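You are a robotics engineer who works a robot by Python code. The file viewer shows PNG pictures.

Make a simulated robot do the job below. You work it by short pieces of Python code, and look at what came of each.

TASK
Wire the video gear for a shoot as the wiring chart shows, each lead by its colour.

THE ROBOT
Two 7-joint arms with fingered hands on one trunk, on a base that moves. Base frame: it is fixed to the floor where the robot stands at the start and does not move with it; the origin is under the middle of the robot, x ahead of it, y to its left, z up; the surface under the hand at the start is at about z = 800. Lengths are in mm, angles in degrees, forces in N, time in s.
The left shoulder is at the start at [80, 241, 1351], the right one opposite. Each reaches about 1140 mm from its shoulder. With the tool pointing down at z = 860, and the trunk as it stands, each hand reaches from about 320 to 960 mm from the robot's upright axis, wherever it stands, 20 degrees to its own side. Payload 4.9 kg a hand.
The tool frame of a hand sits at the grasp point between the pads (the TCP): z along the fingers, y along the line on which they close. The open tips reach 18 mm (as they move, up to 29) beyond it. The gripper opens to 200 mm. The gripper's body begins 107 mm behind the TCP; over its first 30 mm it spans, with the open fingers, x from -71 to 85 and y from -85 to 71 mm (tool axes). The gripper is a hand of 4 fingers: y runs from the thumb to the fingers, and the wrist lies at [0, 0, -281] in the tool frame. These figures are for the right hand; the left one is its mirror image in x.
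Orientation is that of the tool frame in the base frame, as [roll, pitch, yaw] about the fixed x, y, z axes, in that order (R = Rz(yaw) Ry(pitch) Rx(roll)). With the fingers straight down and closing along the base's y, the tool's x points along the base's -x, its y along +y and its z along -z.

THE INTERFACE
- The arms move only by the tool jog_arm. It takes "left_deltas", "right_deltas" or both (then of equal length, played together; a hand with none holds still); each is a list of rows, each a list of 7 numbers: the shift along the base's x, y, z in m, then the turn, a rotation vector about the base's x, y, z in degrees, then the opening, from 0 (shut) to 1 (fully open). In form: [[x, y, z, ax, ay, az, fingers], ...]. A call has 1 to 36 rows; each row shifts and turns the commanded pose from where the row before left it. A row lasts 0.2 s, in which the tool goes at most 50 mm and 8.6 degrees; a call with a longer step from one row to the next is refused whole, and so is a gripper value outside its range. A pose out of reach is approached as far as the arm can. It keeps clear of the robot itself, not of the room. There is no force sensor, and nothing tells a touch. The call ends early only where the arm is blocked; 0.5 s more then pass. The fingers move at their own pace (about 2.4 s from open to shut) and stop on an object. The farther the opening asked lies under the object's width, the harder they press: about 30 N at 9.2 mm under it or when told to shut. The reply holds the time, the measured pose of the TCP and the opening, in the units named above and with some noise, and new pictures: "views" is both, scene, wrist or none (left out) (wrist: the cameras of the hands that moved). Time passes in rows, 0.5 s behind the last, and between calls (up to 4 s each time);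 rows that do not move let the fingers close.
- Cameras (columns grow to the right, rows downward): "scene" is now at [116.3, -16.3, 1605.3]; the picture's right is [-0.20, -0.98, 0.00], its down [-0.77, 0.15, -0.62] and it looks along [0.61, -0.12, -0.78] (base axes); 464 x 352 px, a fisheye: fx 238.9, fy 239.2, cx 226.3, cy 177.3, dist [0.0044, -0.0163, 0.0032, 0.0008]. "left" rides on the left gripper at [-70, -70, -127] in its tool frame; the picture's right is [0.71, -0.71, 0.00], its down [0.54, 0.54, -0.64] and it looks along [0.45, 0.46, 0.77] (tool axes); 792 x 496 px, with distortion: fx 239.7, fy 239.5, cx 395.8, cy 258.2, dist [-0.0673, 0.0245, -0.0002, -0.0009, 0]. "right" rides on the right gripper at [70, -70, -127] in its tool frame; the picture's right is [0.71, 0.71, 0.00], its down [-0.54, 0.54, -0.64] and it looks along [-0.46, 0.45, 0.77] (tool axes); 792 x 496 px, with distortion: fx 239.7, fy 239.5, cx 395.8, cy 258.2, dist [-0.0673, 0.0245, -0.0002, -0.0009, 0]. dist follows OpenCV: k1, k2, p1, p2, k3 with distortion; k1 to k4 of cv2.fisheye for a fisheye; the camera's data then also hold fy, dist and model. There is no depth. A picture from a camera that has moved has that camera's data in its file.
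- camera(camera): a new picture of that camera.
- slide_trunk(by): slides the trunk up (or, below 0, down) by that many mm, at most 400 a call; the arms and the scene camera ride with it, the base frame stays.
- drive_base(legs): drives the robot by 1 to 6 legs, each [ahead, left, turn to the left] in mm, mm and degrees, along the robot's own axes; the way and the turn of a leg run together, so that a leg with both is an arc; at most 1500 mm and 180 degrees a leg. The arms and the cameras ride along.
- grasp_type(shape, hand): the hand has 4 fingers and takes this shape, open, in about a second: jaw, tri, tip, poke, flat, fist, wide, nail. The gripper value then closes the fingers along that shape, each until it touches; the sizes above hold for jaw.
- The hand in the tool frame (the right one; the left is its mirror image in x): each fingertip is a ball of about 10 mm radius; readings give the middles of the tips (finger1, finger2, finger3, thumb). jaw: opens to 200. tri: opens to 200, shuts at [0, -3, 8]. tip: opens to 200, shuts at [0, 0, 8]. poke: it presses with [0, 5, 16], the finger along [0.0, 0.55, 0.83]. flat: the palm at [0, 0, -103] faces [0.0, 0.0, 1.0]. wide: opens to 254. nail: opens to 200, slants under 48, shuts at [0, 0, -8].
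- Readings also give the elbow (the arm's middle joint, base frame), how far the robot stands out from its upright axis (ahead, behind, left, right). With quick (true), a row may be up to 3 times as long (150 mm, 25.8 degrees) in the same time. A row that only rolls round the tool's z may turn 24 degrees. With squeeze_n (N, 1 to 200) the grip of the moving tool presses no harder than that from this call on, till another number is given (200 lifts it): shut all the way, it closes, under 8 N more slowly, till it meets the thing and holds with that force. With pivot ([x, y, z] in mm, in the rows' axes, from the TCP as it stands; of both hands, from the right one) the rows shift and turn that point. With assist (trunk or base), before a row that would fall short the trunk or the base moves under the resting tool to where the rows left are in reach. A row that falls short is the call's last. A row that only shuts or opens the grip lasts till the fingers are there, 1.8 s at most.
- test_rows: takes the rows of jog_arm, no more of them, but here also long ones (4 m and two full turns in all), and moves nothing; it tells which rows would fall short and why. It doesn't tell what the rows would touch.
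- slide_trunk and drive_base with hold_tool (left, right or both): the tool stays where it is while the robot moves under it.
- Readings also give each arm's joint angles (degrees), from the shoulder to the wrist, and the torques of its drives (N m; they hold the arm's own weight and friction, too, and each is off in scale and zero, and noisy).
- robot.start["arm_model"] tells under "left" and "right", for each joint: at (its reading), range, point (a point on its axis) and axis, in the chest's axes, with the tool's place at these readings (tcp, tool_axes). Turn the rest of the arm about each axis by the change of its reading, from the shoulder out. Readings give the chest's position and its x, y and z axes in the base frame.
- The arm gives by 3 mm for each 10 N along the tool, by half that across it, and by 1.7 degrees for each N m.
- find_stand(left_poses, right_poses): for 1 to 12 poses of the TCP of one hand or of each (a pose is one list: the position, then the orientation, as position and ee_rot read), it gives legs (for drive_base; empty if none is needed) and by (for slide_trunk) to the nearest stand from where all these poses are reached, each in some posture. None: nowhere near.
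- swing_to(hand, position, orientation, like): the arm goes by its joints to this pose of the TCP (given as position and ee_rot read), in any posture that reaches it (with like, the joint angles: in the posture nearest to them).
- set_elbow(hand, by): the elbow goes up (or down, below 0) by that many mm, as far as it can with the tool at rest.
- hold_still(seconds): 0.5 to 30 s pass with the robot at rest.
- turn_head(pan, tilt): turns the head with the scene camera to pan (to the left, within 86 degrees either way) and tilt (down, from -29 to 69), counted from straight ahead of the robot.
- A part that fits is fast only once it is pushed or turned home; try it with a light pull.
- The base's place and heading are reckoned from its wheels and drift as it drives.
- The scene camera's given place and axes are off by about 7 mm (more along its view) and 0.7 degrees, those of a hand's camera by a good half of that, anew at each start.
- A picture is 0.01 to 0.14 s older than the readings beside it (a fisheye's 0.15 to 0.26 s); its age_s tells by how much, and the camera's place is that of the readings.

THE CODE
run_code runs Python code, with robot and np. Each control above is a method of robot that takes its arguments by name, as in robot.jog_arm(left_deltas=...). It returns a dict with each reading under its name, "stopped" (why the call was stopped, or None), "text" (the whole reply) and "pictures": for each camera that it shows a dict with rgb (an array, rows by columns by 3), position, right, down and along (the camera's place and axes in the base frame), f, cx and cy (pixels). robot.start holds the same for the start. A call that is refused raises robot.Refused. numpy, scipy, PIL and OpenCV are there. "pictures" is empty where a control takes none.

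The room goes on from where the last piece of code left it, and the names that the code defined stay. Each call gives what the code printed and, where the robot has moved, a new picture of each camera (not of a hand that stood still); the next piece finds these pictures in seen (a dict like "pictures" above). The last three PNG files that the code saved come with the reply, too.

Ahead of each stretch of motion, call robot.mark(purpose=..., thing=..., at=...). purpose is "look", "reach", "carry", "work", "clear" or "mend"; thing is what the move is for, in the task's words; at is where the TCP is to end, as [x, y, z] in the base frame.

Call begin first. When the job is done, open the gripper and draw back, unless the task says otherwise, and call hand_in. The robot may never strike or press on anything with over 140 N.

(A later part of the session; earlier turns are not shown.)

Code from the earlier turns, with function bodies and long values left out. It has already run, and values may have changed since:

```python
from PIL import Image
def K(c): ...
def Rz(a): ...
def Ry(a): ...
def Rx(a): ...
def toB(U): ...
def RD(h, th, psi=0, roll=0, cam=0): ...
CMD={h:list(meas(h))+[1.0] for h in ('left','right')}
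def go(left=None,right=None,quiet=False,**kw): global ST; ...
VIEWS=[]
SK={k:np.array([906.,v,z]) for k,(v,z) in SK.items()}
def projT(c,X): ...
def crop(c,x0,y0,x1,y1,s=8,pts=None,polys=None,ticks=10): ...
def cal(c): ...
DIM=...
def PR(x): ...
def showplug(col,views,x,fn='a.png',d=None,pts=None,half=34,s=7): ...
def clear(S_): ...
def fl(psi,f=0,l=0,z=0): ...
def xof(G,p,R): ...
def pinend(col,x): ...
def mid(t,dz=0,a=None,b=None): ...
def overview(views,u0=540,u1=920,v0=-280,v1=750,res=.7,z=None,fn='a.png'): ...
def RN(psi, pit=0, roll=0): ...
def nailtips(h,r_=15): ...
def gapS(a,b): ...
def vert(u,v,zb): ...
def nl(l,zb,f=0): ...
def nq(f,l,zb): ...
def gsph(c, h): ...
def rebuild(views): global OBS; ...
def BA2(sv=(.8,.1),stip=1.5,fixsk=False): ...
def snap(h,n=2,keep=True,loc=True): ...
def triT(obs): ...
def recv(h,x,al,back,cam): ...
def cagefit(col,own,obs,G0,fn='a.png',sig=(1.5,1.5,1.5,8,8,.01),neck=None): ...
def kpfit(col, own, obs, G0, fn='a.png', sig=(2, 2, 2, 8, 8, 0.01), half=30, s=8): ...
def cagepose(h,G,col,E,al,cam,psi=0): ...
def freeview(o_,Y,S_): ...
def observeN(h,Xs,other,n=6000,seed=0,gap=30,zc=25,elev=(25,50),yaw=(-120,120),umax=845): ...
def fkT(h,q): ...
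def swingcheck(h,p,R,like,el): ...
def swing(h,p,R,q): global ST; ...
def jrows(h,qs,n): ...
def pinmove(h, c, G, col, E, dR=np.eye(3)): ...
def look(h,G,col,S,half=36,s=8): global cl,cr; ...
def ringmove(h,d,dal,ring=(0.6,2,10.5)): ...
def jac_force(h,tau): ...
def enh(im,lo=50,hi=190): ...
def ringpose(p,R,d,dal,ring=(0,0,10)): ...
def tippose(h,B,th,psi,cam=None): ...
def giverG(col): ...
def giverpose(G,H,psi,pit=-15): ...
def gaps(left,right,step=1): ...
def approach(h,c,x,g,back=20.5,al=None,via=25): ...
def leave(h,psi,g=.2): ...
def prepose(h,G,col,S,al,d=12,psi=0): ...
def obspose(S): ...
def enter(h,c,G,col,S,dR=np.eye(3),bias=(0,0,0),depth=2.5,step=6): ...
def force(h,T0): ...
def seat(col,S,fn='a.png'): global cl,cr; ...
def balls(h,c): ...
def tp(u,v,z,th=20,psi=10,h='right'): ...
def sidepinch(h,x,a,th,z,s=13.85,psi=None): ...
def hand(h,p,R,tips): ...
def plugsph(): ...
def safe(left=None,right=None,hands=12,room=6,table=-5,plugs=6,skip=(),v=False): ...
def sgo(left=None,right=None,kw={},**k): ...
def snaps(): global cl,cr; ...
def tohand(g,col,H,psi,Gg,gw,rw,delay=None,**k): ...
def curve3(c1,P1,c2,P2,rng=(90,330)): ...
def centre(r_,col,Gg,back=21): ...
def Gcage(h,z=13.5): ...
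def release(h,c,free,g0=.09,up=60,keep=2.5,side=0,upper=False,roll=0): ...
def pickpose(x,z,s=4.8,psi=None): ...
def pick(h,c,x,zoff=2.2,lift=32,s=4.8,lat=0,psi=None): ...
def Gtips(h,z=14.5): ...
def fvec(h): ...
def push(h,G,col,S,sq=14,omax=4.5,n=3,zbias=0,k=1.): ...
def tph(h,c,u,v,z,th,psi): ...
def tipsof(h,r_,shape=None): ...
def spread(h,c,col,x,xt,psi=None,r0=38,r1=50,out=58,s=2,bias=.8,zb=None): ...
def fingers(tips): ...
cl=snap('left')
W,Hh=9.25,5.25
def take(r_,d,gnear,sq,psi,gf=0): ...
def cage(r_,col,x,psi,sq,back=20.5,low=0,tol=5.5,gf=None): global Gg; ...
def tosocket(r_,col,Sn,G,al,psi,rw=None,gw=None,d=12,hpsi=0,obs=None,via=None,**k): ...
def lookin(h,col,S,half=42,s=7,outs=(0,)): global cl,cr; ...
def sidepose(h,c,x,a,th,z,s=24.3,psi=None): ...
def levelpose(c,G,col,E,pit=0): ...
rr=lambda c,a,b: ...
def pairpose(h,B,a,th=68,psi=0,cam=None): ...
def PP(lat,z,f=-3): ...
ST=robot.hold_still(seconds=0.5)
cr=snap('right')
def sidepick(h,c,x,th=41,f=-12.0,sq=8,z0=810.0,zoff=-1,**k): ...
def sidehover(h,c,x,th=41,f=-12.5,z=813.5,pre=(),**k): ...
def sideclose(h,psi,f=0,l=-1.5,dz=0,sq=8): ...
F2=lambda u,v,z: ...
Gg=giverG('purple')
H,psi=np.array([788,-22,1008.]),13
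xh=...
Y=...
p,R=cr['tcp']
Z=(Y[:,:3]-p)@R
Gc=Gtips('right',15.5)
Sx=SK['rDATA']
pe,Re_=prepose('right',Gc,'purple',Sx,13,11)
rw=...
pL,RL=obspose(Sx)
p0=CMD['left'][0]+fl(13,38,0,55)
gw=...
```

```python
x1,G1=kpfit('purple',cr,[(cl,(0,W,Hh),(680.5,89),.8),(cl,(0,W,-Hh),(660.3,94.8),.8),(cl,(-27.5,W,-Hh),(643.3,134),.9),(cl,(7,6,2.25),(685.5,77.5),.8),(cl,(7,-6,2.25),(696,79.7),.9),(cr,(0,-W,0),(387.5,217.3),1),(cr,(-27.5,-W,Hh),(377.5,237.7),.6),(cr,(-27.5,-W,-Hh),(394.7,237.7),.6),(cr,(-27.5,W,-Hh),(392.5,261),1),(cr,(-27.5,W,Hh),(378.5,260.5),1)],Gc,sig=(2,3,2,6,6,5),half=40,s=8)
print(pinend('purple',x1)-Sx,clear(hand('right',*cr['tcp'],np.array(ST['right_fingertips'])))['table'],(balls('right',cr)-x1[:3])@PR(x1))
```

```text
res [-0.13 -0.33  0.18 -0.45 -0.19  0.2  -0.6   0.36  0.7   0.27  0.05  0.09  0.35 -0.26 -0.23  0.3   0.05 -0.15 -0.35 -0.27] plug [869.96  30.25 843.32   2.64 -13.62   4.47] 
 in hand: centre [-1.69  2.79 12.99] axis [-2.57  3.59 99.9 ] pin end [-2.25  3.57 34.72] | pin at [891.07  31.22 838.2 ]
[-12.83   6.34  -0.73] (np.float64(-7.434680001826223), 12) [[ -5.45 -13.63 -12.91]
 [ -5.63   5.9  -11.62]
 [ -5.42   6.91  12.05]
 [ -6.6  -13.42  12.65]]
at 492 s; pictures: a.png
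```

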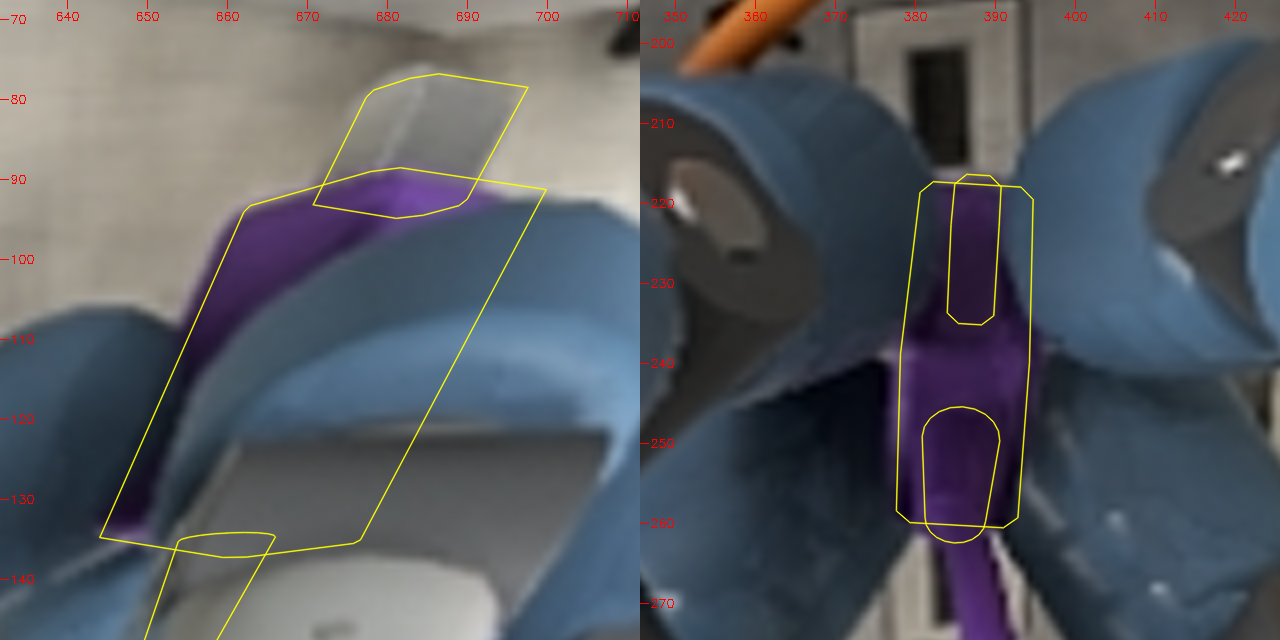

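```python
import inspect
import linecache
ks=sorted([k for k in linecache.cache if k.startswith('code')],key=lambda k:int(k[4:]) if k[4:].isdigit() else 0)
lookin('right','purple',Sx)
```

```text
left off [2.09 0.72 2.1 ] [ 0.35 -0.04 -0.35] 2 sockets
right off [ 0.56  2.01 -1.67] [0.18 0.23 0.03] 3 sockets
force [-0. -0. -0.] ring [-39.4   1.6   5.5] r [17.5 15.3 14.8 15.8] tilt 13.2
at 492 s; pictures: a.png
```

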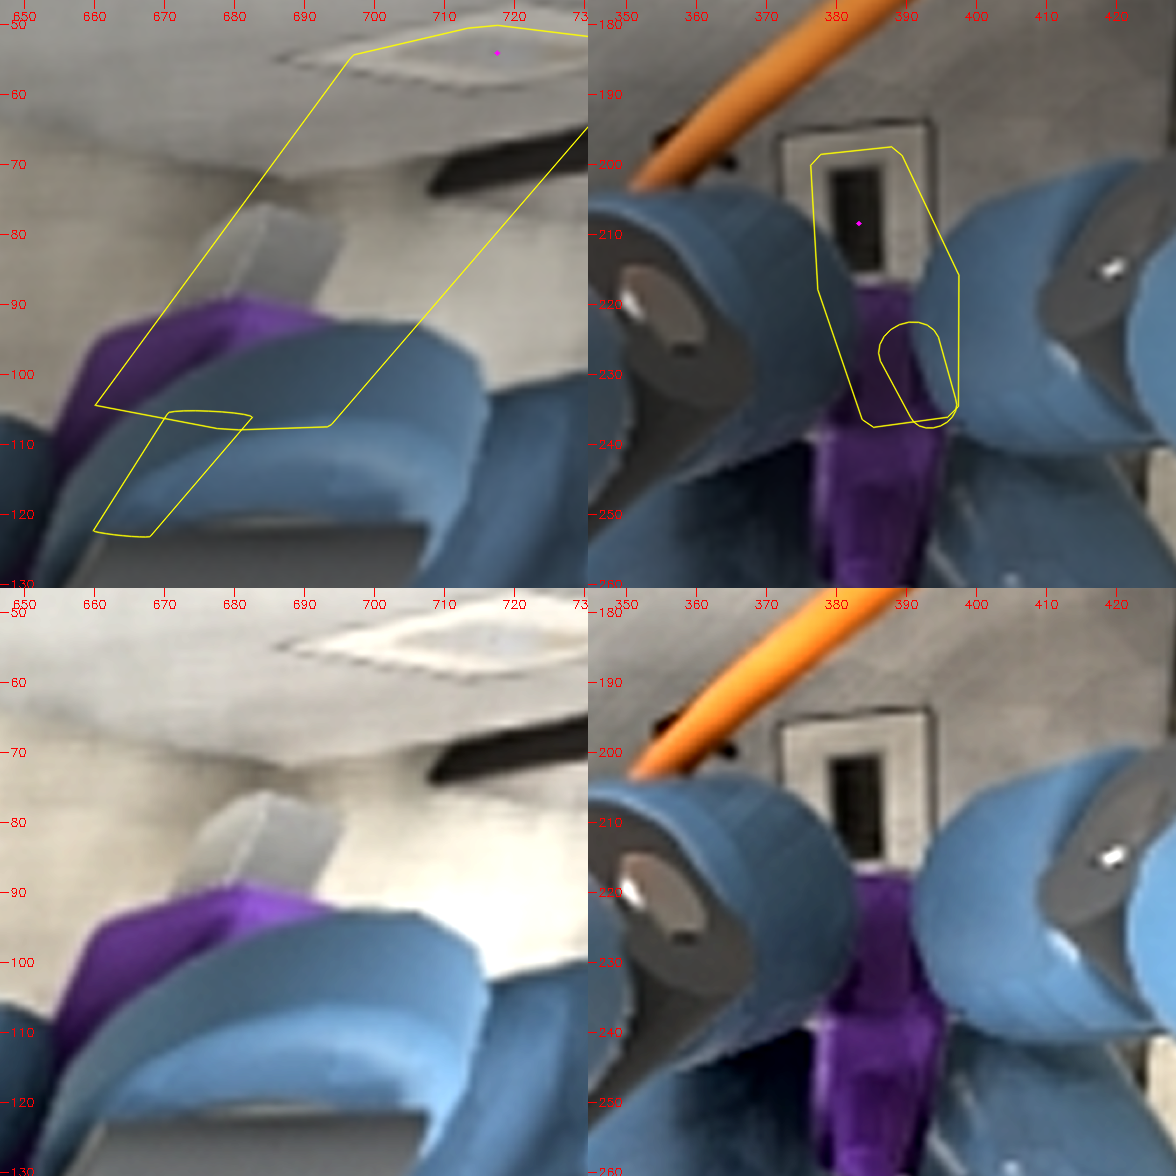

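```python
Gc=G1;h='right';col='purple';S=Sx
for dR in (Rz(-2.6),Rz(-2.6)@Rx(-3),Rz(-2.6)@Rx(-3)@Ry(1)):
    pa,Ra=pinmove(h,cr,Gc,col,S+[-3,0,0],dR)
    print(clear(hand(h,pa+cr['off'],Ra,np.array(ST['right_fingertips'])))['table'],clear(hand(h,pa+cr['off'],Ra,tipsof(h,15.5)))['table'],xof(Gc,pa+cr['off'],Ra))
dR=Rz(-2.6)@Rx(-3)@Ry(.5)
pa,Ra=pinmove(h,cr,Gc,col,S+[-3,0,0],dR)
robot.mark(purpose='work',thing='purple plug into DATA of the recorder',at=toB(pa+[8,0,0]).tolist())
go(right=[(pa,Ra,None,6,2.5)],quiet=True)
C=snaps();x=xof(Gc,*cr['tcp']);print(x,pinend(col,x)-S,fvec(h).round(1))
showplug(col,[cl,cr],x,'a.png',half=36,s=8)
```

```text
(np.float64(-6.793825512873241), 12) (np.float64(1.0112163196672554), 12) [879.78  24.84 844.1   -0.03 -13.4    4.27]
(np.float64(-4.8745475088263674), 30) (np.float64(-0.9337176489567582), 30) [879.79  25.11 844.14  -0.75 -13.51   1.19]
(np.float64(-3.4484767967117023), 30) (np.float64(0.4758820920862945), 30) [879.89  25.13 844.51  -0.8  -14.51   1.22]
left off [2.03 0.13 1.31] [ 0.37 -0.04 -0.35] 2 sockets
right off [ 0.23 -0.23 -0.5 ] [0.1  0.01 0.04] 3 sockets
[879.51  22.9  845.5   -0.71 -14.02   1.31] [-3.29 -2.24  1.3 ] [-4.9 -2.6  2.3]
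at 492 s; pictures: scene, right, a.png
```

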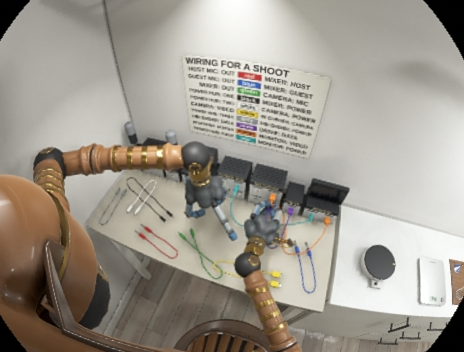

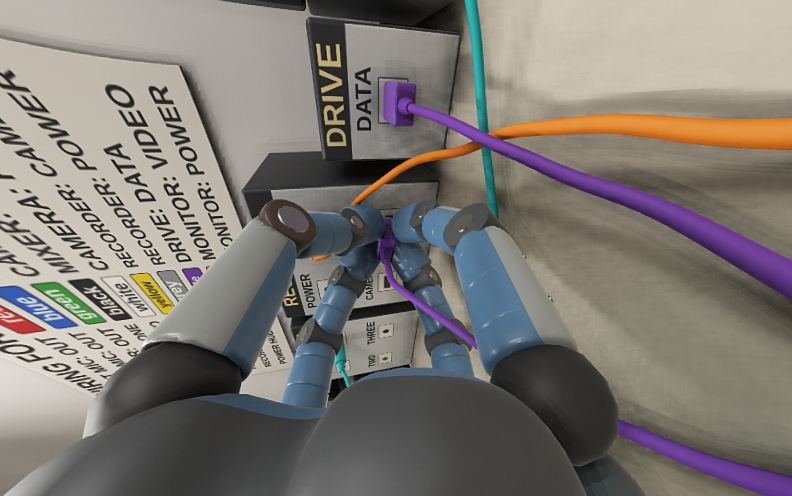

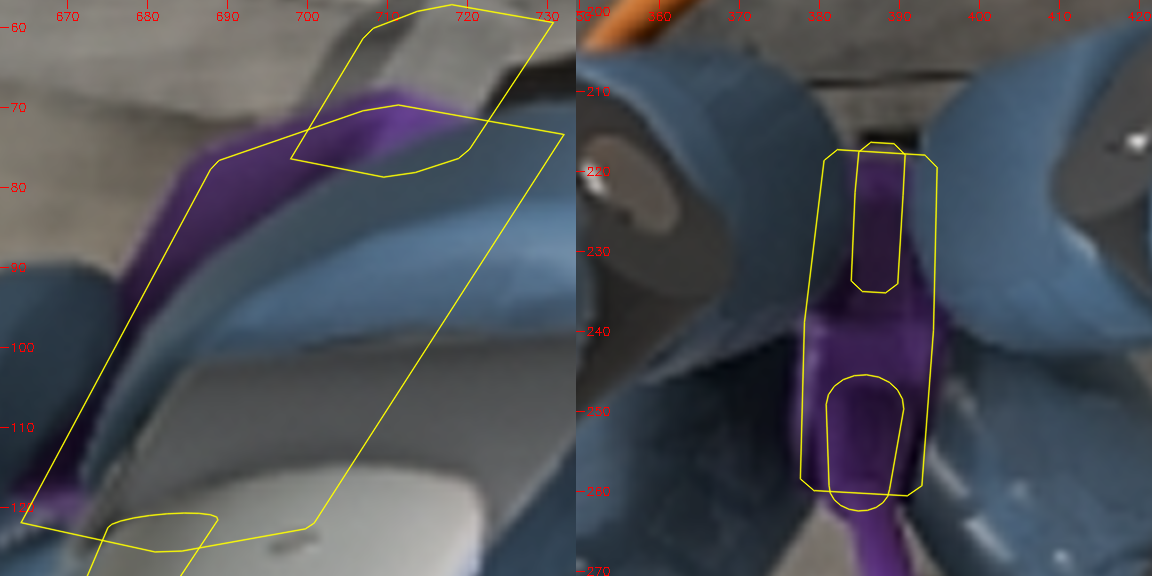

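```python
c=cal(cl);b=(672,36,744,108,14)
im=enh(crop(c,*b,pts=projT(c,np.array([S,S+[0,6,2.25],S+[0,-6,2.25],S+[0,6,-2.25],S+[0,-6,-2.25]]))),10,190)
Image.fromarray(im).save('a.png');print(ST['right_fingertips'],DIM['usb'])
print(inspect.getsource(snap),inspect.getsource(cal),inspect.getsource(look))
```

```text
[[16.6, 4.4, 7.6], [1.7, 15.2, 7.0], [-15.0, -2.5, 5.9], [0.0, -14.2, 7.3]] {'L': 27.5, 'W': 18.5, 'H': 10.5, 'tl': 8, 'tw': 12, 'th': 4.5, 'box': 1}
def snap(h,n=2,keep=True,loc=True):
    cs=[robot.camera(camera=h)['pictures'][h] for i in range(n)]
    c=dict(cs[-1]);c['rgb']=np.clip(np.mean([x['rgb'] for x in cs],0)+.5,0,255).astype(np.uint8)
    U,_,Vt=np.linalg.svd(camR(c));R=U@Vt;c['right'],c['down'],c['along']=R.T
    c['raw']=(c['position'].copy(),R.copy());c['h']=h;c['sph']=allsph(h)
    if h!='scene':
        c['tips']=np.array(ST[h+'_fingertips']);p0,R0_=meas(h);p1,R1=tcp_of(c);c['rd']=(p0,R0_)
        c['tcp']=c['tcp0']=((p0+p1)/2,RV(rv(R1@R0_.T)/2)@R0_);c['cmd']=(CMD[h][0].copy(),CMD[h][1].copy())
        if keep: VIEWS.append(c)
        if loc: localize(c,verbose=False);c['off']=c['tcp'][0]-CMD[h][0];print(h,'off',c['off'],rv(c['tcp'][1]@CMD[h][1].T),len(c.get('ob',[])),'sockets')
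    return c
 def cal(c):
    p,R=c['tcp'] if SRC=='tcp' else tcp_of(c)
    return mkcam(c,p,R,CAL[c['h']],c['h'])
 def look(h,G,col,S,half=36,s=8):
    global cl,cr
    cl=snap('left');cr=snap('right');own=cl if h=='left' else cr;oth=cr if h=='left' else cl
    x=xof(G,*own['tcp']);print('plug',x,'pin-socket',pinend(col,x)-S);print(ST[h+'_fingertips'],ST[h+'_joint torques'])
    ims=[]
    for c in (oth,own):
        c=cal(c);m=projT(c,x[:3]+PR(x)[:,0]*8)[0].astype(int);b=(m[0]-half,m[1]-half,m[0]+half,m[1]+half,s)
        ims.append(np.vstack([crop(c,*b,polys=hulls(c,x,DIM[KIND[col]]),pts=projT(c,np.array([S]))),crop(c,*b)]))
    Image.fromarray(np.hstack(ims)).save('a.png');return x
at 492 s; pictures: a.png
```

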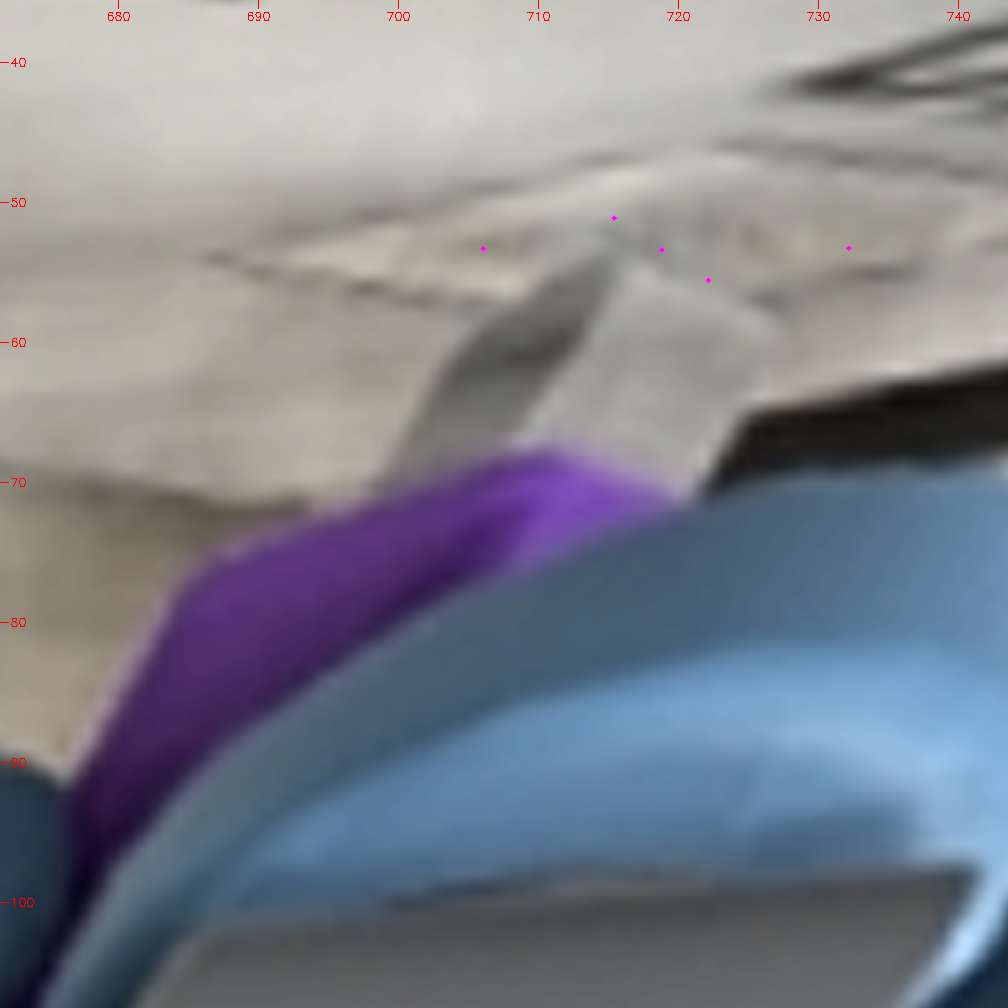

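```python
x1,G1=kpfit('purple',cr,[(cl,(0,W,Hh),(711,67.3),.8),(cl,(0,W,-Hh),(684.5,76.5),.8),(cl,(7,6,2.25),(716,54),.8),(cl,(7,-6,2.25),(727.5,59),.9),(cr,(0,-W,0),(388,217.3),1),(cr,(-27.5,-W,Hh),(377.2,238),.6),(cr,(-27.5,-W,-Hh),(395.3,238),.6),(cr,(-27.5,W,-Hh),(393,260.7),1),(cr,(-27.5,W,Hh),(378,260.3),1)],Gc,sig=(1.5,1.5,1.5,3,3,3),half=30,s=10)
print(pinend('purple',x1)-Sx)
```

```text
res [-0.52 -0.34  0.62 -0.63 -0.55  0.98  0.81  0.12  0.15  0.26  0.74 -0.38 -0.48  0.43 -0.27  0.03 -0.25 -0.27] plug [880.74  23.95 845.03  -0.69 -14.88   2.6 ] 
 in hand: centre [-2.4   3.67 14.24] axis [-1.58  4.71 99.88] pin end [-2.74  4.69 35.96] | pin at [901.76  23.69 839.45]
[-2.14 -1.18  0.52]
at 492 s; pictures: a.png
```

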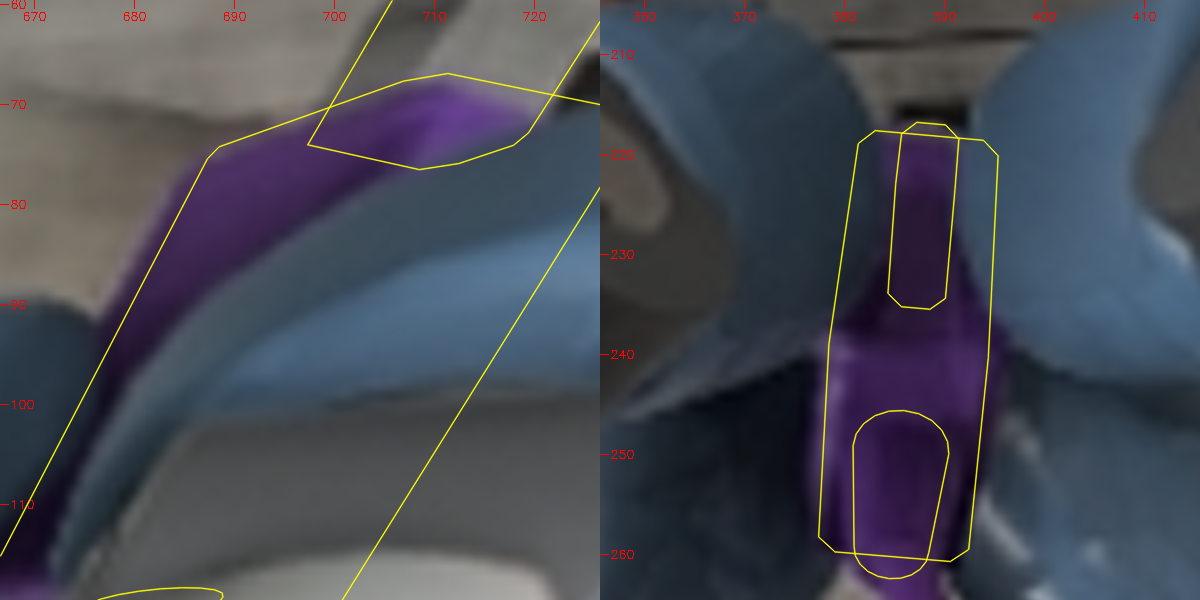

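```python
Gc=G1
pb,Rb=pinmove(h,cr,Gc,col,S+[2.5,-.1,-.7])
go(right=[(pb+[-3.7,0,.3],Rb,None,2),(pb,Rb,None,2)],quiet=True)
lookin(h,col,S);print(pinend(col,xof(Gc,*VIEWS[-1]['tcp']))-S,ST.get('time'))
```

```text
left off [1.76 0.27 1.58] [ 0.35 -0.04 -0.35] 2 sockets
right off [-0.03  1.11 -0.81] [-0.    0.04  0.18] 3 sockets
force [-10.   -3.3   4.3] ring [-26.1  -2.7   6.7] r [17.2 14.  15.  14.2] tilt 13.5
[ 2.22  1.3  -1.03] None
at 493 s; pictures: scene, right, a.png
```

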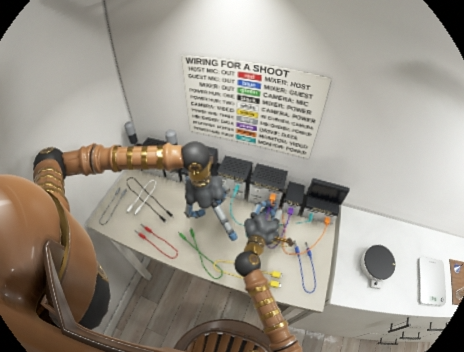

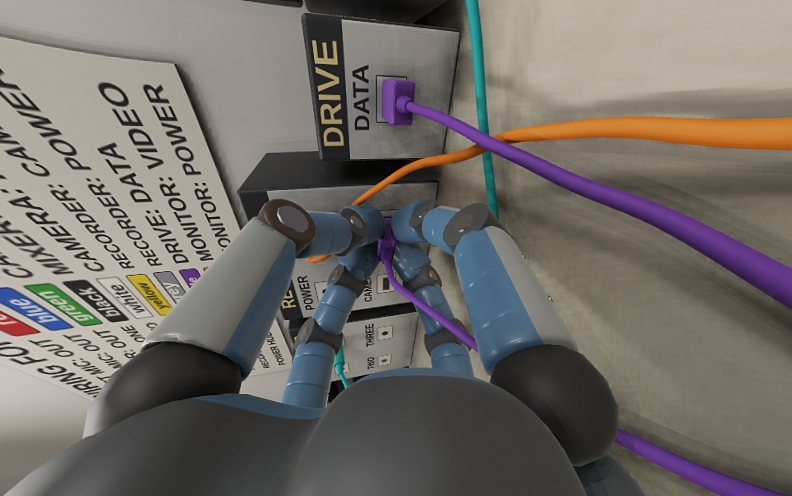

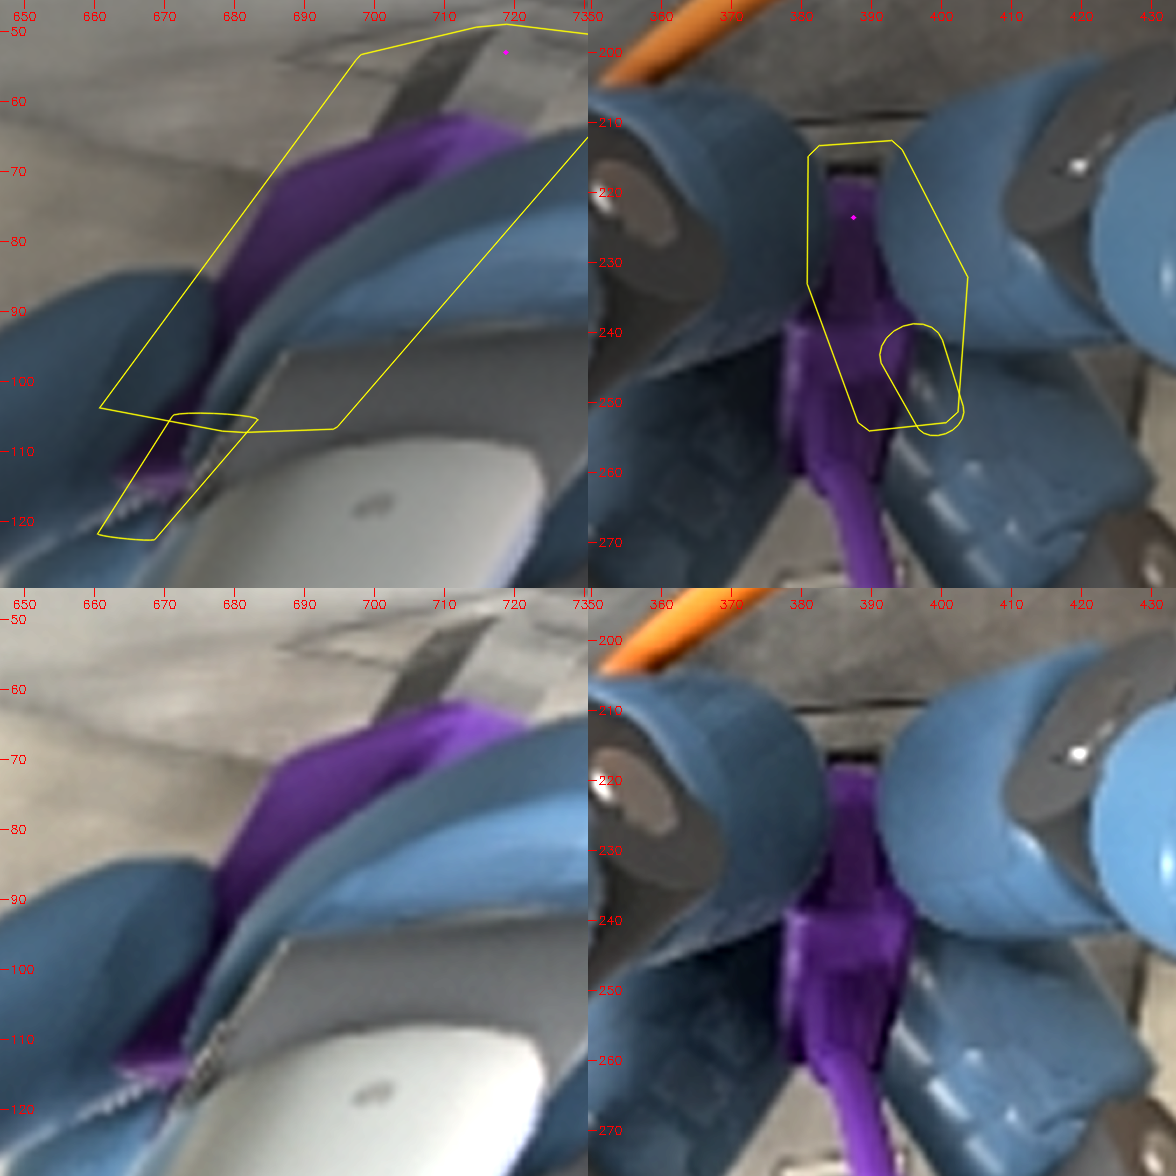

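```python
p,R,g=CMD[h]
go(right=[(p+[3.2,-2.6,-.9],R,None,1.2)],squeeze_n=9,quiet=True)
lookin(h,col,S);print(pinend(col,xof(Gc,*VIEWS[-1]['tcp']))-S)
```

```text
left off [1.57 0.36 1.71] [ 0.35 -0.03 -0.35] 2 sockets
right off [-1.81  2.68 -0.43] [-0.02  0.05  0.18] 3 sockets
force [-13.7  -3.2   5. ] ring [-24.8  -4.2   6. ] r [15.8 14.  13.  14.2] tilt 13.5
[ 3.64  0.28 -1.56]
at 494 s; pictures: scene, a.png
```

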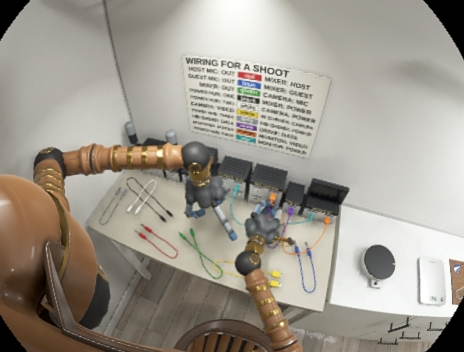

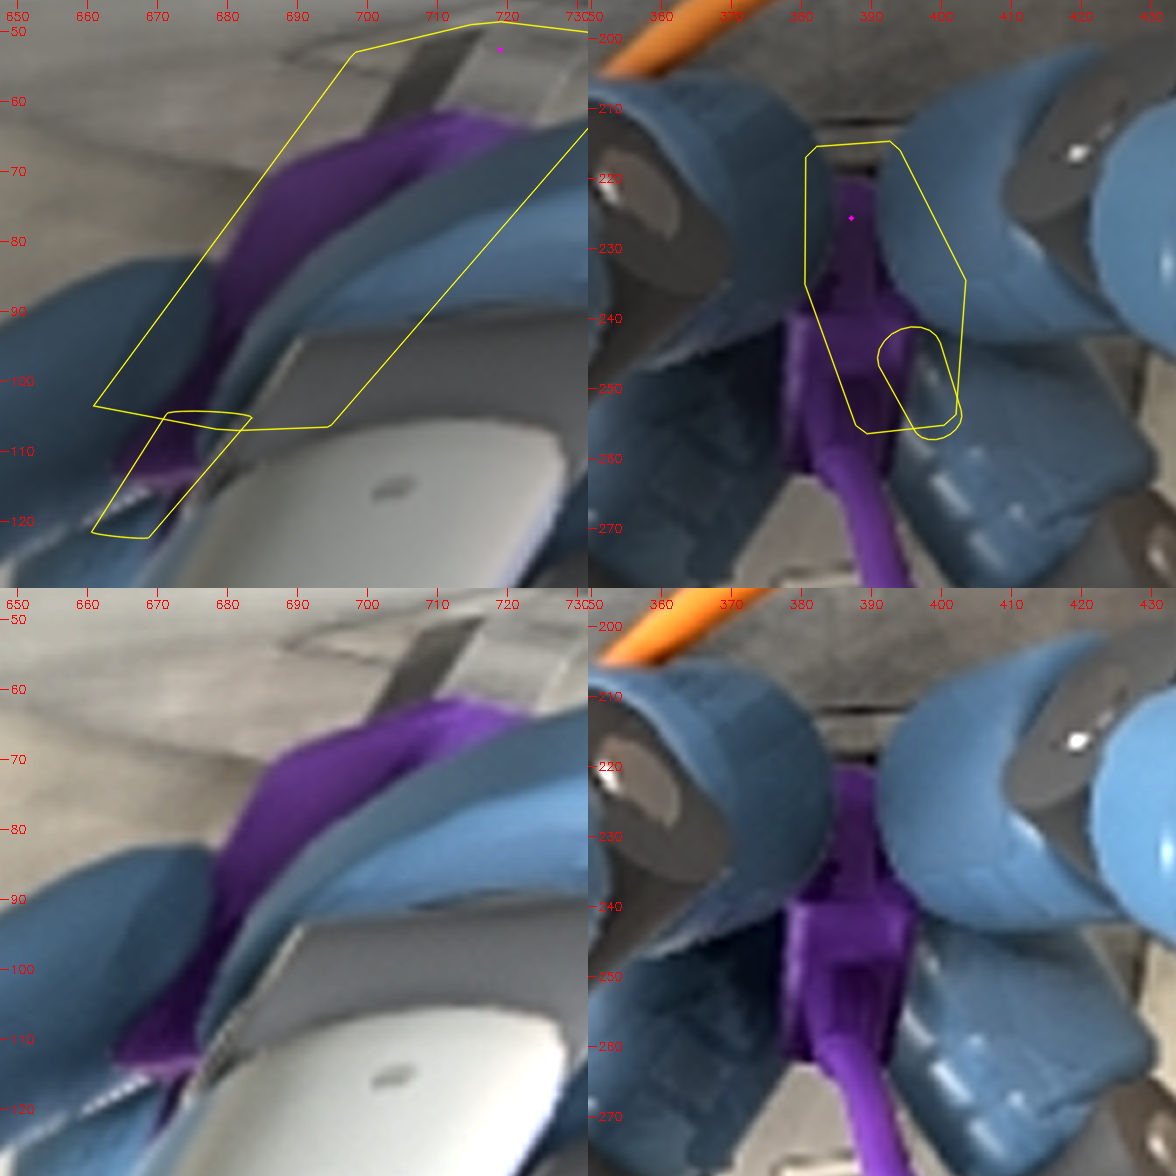

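```python
cl=[v for v in VIEWS if v['h']=='left'][-1];cr=[v for v in VIEWS if v['h']=='right'][-1]
x1,G1=kpfit('purple',cr,[(cl,(0,W,Hh),(713.2,61.2),.8),(cl,(0,W,-Hh),(686.3,70),.8),(cl,(-27.5,W,-Hh),(663,113.5),.8),(cr,(0,-W,0),(387.5,220),1),(cr,(-27.5,-W,Hh),(378,239.2),.6),(cr,(-27.5,-W,-Hh),(396.2,239.2),.6),(cr,(-27.5,W,-Hh),(393,262.3),1),(cr,(-27.5,W,Hh),(378,262),1)],Gc,sig=(2.5,2.5,2.5,5,5,5),half=40,s=8)
print(pinend('purple',x1)-Sx,(balls('right',cr)-x1[:3])@PR(x1),clear(hand('right',*cr['tcp'],np.array(ST['right_fingertips'])))['table'])
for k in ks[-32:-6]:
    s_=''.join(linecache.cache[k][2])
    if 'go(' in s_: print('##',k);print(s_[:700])
```

```text
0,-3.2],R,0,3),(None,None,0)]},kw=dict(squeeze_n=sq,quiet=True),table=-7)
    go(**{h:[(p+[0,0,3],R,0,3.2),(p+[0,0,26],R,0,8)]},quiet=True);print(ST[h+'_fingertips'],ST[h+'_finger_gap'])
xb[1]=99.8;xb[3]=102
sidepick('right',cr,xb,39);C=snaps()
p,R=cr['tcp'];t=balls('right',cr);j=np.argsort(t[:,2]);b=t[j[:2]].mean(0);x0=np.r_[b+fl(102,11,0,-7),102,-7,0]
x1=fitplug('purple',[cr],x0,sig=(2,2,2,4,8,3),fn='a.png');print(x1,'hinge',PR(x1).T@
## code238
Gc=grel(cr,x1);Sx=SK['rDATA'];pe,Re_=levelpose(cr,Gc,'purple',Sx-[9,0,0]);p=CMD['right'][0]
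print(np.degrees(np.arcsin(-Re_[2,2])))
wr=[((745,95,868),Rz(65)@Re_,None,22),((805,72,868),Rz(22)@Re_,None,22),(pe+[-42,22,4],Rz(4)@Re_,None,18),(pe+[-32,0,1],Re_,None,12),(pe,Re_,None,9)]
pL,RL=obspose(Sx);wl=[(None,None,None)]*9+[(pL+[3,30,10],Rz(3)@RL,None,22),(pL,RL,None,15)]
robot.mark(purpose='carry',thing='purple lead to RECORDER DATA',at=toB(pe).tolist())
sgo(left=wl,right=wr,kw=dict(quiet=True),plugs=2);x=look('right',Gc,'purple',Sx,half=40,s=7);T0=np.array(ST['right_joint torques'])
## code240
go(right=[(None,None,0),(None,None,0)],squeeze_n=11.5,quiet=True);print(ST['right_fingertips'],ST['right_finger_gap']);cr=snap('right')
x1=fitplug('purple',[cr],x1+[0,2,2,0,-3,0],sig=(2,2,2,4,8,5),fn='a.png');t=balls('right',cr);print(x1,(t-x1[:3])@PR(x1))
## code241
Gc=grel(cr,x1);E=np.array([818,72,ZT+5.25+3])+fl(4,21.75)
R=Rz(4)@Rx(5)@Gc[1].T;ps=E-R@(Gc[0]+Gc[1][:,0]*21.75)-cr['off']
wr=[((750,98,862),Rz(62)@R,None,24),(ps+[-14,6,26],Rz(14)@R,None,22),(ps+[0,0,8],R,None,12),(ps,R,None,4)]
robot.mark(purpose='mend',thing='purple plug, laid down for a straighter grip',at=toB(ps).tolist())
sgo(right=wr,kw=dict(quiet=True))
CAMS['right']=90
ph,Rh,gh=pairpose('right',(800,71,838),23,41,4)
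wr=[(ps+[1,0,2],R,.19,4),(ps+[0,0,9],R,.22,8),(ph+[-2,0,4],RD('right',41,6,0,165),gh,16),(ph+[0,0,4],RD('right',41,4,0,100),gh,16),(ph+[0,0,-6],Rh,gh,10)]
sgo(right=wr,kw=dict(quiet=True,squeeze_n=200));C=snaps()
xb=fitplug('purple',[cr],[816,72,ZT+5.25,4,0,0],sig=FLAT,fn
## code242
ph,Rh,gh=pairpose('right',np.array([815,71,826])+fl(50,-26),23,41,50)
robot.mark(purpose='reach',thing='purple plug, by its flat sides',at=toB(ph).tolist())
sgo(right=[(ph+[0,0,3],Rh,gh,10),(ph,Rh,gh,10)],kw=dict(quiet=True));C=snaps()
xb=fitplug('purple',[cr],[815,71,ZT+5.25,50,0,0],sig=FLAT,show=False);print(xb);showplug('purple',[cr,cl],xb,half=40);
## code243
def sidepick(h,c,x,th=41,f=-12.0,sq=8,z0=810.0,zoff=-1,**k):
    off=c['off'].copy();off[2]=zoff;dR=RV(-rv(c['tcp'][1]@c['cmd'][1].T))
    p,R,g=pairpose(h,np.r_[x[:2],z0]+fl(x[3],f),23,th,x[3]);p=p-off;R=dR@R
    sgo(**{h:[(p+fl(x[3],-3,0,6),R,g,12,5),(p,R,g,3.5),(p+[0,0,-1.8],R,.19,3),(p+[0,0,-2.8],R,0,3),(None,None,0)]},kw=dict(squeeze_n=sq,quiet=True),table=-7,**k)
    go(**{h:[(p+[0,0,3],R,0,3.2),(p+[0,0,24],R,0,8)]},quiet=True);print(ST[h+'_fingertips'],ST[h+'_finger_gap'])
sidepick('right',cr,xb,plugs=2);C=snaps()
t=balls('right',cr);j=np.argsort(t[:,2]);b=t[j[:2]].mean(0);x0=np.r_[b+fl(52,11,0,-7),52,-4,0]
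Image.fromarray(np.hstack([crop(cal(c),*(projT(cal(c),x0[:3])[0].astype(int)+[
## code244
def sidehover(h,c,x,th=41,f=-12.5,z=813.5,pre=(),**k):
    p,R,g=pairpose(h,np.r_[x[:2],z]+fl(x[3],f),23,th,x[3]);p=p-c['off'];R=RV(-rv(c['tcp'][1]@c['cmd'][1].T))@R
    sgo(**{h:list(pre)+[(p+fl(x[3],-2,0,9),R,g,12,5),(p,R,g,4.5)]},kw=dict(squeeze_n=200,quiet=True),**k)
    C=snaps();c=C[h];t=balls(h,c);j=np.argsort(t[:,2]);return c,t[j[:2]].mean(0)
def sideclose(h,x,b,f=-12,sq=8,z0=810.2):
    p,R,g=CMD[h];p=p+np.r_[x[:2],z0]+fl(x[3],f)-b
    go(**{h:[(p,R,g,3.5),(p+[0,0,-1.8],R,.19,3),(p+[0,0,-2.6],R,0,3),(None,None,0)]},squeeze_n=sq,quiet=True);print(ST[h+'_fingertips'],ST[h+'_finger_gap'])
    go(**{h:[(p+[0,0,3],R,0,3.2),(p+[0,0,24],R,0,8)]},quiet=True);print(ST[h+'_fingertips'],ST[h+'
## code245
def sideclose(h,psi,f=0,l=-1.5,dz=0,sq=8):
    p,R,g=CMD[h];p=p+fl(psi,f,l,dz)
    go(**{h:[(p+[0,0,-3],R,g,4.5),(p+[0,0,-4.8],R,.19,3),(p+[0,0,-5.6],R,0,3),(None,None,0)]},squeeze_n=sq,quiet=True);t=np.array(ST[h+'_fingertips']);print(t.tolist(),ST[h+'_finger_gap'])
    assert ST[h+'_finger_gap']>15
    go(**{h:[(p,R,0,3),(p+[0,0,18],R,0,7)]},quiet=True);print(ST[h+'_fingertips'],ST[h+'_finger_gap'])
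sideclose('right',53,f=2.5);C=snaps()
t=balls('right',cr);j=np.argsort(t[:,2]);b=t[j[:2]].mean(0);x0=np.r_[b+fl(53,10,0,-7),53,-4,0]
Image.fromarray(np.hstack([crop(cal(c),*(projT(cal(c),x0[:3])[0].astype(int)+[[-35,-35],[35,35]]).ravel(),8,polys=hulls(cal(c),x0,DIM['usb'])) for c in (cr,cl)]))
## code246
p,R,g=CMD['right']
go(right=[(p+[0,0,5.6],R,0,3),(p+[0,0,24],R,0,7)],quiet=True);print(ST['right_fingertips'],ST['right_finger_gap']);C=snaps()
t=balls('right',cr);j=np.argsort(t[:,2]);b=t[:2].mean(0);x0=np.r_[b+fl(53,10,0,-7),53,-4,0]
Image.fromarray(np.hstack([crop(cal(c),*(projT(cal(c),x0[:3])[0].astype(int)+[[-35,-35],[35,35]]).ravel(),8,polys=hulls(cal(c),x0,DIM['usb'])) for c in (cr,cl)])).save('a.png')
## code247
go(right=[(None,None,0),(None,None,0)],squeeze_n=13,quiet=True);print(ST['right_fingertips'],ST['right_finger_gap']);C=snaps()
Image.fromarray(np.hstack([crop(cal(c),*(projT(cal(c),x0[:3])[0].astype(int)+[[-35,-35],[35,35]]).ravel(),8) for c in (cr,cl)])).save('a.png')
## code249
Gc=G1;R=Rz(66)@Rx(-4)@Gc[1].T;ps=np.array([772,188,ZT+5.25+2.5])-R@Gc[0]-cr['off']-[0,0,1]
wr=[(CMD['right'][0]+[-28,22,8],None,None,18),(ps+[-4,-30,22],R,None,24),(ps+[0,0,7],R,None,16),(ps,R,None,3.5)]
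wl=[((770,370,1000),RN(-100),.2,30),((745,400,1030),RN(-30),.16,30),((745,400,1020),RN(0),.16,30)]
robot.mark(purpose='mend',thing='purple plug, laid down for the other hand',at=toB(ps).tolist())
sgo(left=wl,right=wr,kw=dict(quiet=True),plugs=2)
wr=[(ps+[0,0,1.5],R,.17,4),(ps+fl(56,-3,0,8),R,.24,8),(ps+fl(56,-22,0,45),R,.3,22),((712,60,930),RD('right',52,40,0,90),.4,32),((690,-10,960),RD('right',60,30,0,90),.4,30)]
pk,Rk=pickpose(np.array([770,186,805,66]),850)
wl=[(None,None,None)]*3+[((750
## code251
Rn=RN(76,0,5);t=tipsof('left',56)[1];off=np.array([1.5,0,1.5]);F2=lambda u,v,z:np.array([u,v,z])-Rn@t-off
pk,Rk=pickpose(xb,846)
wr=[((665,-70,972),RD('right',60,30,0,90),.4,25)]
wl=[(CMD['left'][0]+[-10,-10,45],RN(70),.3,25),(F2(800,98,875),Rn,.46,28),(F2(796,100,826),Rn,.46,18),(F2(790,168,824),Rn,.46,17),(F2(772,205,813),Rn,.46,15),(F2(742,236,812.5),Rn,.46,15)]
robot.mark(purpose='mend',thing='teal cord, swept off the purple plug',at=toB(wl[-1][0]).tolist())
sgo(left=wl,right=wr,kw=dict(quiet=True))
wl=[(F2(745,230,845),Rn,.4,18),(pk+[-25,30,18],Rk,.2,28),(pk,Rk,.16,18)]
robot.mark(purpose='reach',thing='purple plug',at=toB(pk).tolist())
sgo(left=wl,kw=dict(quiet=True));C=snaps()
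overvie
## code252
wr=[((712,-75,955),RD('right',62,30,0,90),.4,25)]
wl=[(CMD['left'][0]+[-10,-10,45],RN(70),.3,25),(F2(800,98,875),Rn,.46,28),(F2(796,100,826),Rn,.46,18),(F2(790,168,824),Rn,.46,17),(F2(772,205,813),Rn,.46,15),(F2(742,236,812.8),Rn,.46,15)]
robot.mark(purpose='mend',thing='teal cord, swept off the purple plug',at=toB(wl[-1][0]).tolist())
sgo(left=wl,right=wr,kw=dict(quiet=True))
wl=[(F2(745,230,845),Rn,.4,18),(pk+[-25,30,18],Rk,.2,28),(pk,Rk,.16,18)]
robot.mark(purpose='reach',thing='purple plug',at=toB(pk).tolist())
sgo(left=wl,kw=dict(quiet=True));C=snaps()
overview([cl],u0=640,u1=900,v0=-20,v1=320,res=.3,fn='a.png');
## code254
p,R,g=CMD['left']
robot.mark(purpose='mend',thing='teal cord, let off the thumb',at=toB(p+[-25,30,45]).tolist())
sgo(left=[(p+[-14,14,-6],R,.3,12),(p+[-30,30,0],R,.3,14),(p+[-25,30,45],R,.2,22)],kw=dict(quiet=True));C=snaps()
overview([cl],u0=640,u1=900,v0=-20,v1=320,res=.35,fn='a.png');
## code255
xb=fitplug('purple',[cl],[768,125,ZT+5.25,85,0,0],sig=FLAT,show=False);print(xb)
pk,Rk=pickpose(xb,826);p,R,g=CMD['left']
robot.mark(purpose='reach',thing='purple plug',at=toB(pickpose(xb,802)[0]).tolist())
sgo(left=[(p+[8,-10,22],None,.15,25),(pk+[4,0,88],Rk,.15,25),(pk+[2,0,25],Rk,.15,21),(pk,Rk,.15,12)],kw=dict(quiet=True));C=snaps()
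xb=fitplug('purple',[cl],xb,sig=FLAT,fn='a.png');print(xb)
at 494 s; pictures: a.png
```

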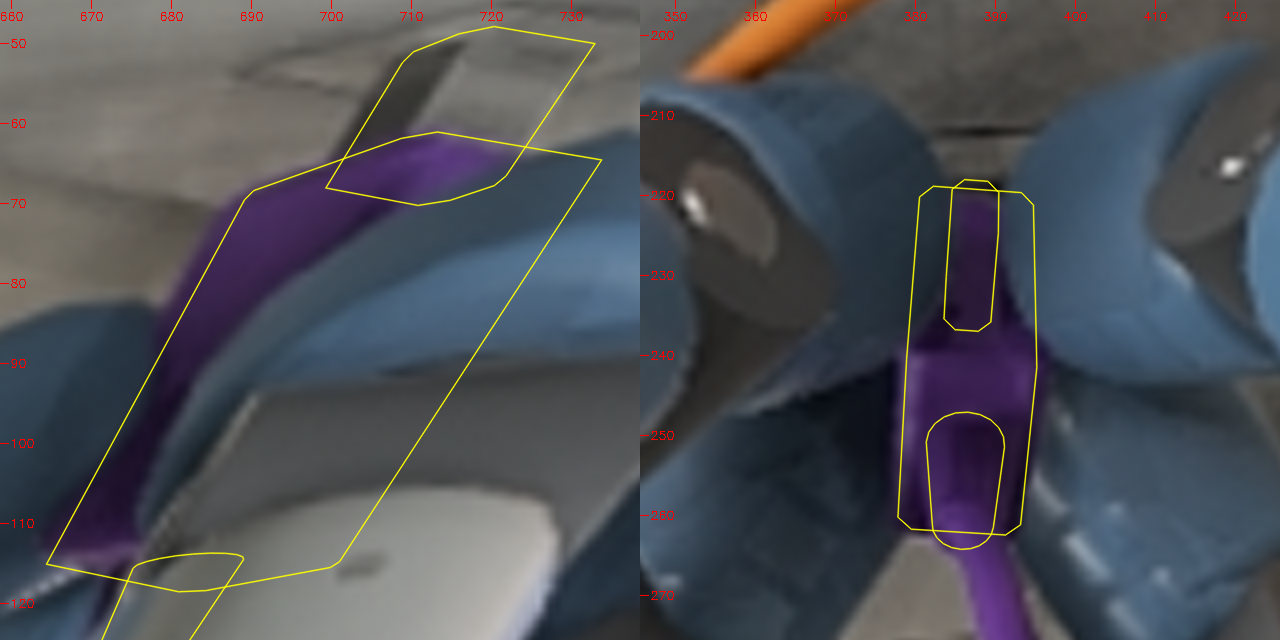

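```python
print(x1,pinend('purple',x1)-Sx,'\n',(balls('right',cr)-x1[:3])@PR(x1),clear(hand('right',*cr['tcp'],np.array(ST['right_fingertips'])))['table'])
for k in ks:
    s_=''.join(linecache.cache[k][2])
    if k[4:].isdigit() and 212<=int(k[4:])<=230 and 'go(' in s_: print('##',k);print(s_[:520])
```

```text
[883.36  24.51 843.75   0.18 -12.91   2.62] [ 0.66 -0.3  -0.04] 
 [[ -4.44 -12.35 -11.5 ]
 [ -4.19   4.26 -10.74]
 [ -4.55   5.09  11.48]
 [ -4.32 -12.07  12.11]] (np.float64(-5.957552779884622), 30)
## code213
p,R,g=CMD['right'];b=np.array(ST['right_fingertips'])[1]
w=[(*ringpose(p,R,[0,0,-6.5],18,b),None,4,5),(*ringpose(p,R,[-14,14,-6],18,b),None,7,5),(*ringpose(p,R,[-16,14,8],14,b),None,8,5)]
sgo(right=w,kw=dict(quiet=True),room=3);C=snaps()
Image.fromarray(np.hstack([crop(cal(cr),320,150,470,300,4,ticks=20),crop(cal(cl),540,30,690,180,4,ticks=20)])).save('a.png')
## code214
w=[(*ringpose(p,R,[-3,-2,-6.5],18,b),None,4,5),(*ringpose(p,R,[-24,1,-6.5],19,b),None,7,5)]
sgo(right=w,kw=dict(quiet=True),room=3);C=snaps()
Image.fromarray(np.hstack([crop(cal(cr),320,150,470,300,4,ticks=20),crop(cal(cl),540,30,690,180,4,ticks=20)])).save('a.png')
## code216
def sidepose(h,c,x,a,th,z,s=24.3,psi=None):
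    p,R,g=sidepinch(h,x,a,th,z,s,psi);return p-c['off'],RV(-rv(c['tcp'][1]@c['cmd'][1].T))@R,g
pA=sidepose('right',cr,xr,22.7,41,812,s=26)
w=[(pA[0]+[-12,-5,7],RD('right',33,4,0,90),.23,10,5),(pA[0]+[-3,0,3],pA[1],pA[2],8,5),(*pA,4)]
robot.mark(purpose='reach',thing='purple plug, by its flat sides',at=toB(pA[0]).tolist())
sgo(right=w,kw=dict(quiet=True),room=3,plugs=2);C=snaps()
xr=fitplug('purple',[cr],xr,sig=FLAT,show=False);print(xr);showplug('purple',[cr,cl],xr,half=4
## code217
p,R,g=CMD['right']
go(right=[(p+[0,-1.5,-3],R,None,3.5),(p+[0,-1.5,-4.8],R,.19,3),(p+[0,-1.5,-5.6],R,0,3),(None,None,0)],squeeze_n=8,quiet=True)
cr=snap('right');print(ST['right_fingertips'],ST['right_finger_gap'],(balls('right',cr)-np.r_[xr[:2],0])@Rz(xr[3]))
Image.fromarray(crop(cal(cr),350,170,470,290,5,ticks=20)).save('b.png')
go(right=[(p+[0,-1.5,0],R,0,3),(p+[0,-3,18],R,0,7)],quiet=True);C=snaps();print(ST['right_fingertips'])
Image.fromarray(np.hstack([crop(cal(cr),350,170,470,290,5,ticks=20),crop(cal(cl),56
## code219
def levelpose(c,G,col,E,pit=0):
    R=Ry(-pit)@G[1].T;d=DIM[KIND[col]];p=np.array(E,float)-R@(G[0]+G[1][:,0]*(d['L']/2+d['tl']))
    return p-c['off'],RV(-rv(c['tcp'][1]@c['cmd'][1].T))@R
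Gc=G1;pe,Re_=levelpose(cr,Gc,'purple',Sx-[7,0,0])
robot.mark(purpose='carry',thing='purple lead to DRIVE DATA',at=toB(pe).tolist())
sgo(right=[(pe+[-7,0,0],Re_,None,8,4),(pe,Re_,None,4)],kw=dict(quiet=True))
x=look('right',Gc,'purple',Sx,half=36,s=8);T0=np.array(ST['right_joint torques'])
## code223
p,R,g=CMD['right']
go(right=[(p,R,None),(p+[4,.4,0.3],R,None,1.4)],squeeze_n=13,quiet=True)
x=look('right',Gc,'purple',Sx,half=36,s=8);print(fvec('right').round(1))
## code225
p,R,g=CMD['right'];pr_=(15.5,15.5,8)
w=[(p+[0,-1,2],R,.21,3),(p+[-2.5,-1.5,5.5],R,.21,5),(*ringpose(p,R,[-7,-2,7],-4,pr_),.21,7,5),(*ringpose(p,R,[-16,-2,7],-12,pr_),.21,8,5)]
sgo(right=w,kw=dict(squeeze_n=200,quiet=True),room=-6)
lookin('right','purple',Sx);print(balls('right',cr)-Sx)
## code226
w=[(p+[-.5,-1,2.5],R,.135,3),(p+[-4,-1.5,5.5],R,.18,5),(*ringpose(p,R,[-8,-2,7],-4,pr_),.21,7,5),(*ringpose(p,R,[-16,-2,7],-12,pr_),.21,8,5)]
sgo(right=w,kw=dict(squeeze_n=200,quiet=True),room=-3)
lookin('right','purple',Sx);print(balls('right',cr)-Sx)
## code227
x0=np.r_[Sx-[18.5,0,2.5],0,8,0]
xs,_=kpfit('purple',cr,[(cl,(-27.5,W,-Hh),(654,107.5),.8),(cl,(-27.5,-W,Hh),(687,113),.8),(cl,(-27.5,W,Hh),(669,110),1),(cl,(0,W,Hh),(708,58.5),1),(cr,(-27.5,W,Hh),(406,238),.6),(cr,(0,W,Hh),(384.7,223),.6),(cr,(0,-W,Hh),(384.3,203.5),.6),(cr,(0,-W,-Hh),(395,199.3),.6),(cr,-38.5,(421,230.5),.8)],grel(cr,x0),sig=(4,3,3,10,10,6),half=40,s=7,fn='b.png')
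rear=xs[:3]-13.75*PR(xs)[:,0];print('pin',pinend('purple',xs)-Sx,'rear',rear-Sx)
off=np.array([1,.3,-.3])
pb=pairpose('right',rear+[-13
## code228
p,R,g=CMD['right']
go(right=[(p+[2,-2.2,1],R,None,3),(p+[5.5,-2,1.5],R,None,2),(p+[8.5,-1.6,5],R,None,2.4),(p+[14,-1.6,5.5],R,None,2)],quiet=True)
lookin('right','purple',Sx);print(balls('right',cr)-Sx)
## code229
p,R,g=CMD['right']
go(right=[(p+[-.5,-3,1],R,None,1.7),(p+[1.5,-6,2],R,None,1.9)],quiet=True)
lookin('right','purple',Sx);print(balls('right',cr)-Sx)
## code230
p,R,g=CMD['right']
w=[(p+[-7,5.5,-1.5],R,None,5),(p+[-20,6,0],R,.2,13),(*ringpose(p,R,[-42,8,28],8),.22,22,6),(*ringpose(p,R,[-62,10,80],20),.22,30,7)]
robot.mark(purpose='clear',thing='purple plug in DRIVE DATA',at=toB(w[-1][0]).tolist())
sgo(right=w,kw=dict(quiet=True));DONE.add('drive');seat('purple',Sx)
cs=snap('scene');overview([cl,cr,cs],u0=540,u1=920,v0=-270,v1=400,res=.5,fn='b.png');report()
at 494 s; pictures: none, as the robot has not moved
```

```python
p,R,g=CMD[h]
go(right=[(*ringpose(p,R,[2.2,-.9,-2.6],2.8),None,1.1,2)],quiet=True)
lookin(h,col,S)
```

```text
left off [1.6  0.2  1.74] [ 0.36 -0.04 -0.35] 2 sockets
right off [-2.44  1.44  1.46] [ 0.07 -0.3  -0.05] 3 sockets
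force [-16.5  -3.7   7.8] ring [-23.2  -6.5   6. ] r [15.8 14.1 13.7 14.2] tilt 16.0
at 495 s; pictures: scene, right, a.png
```

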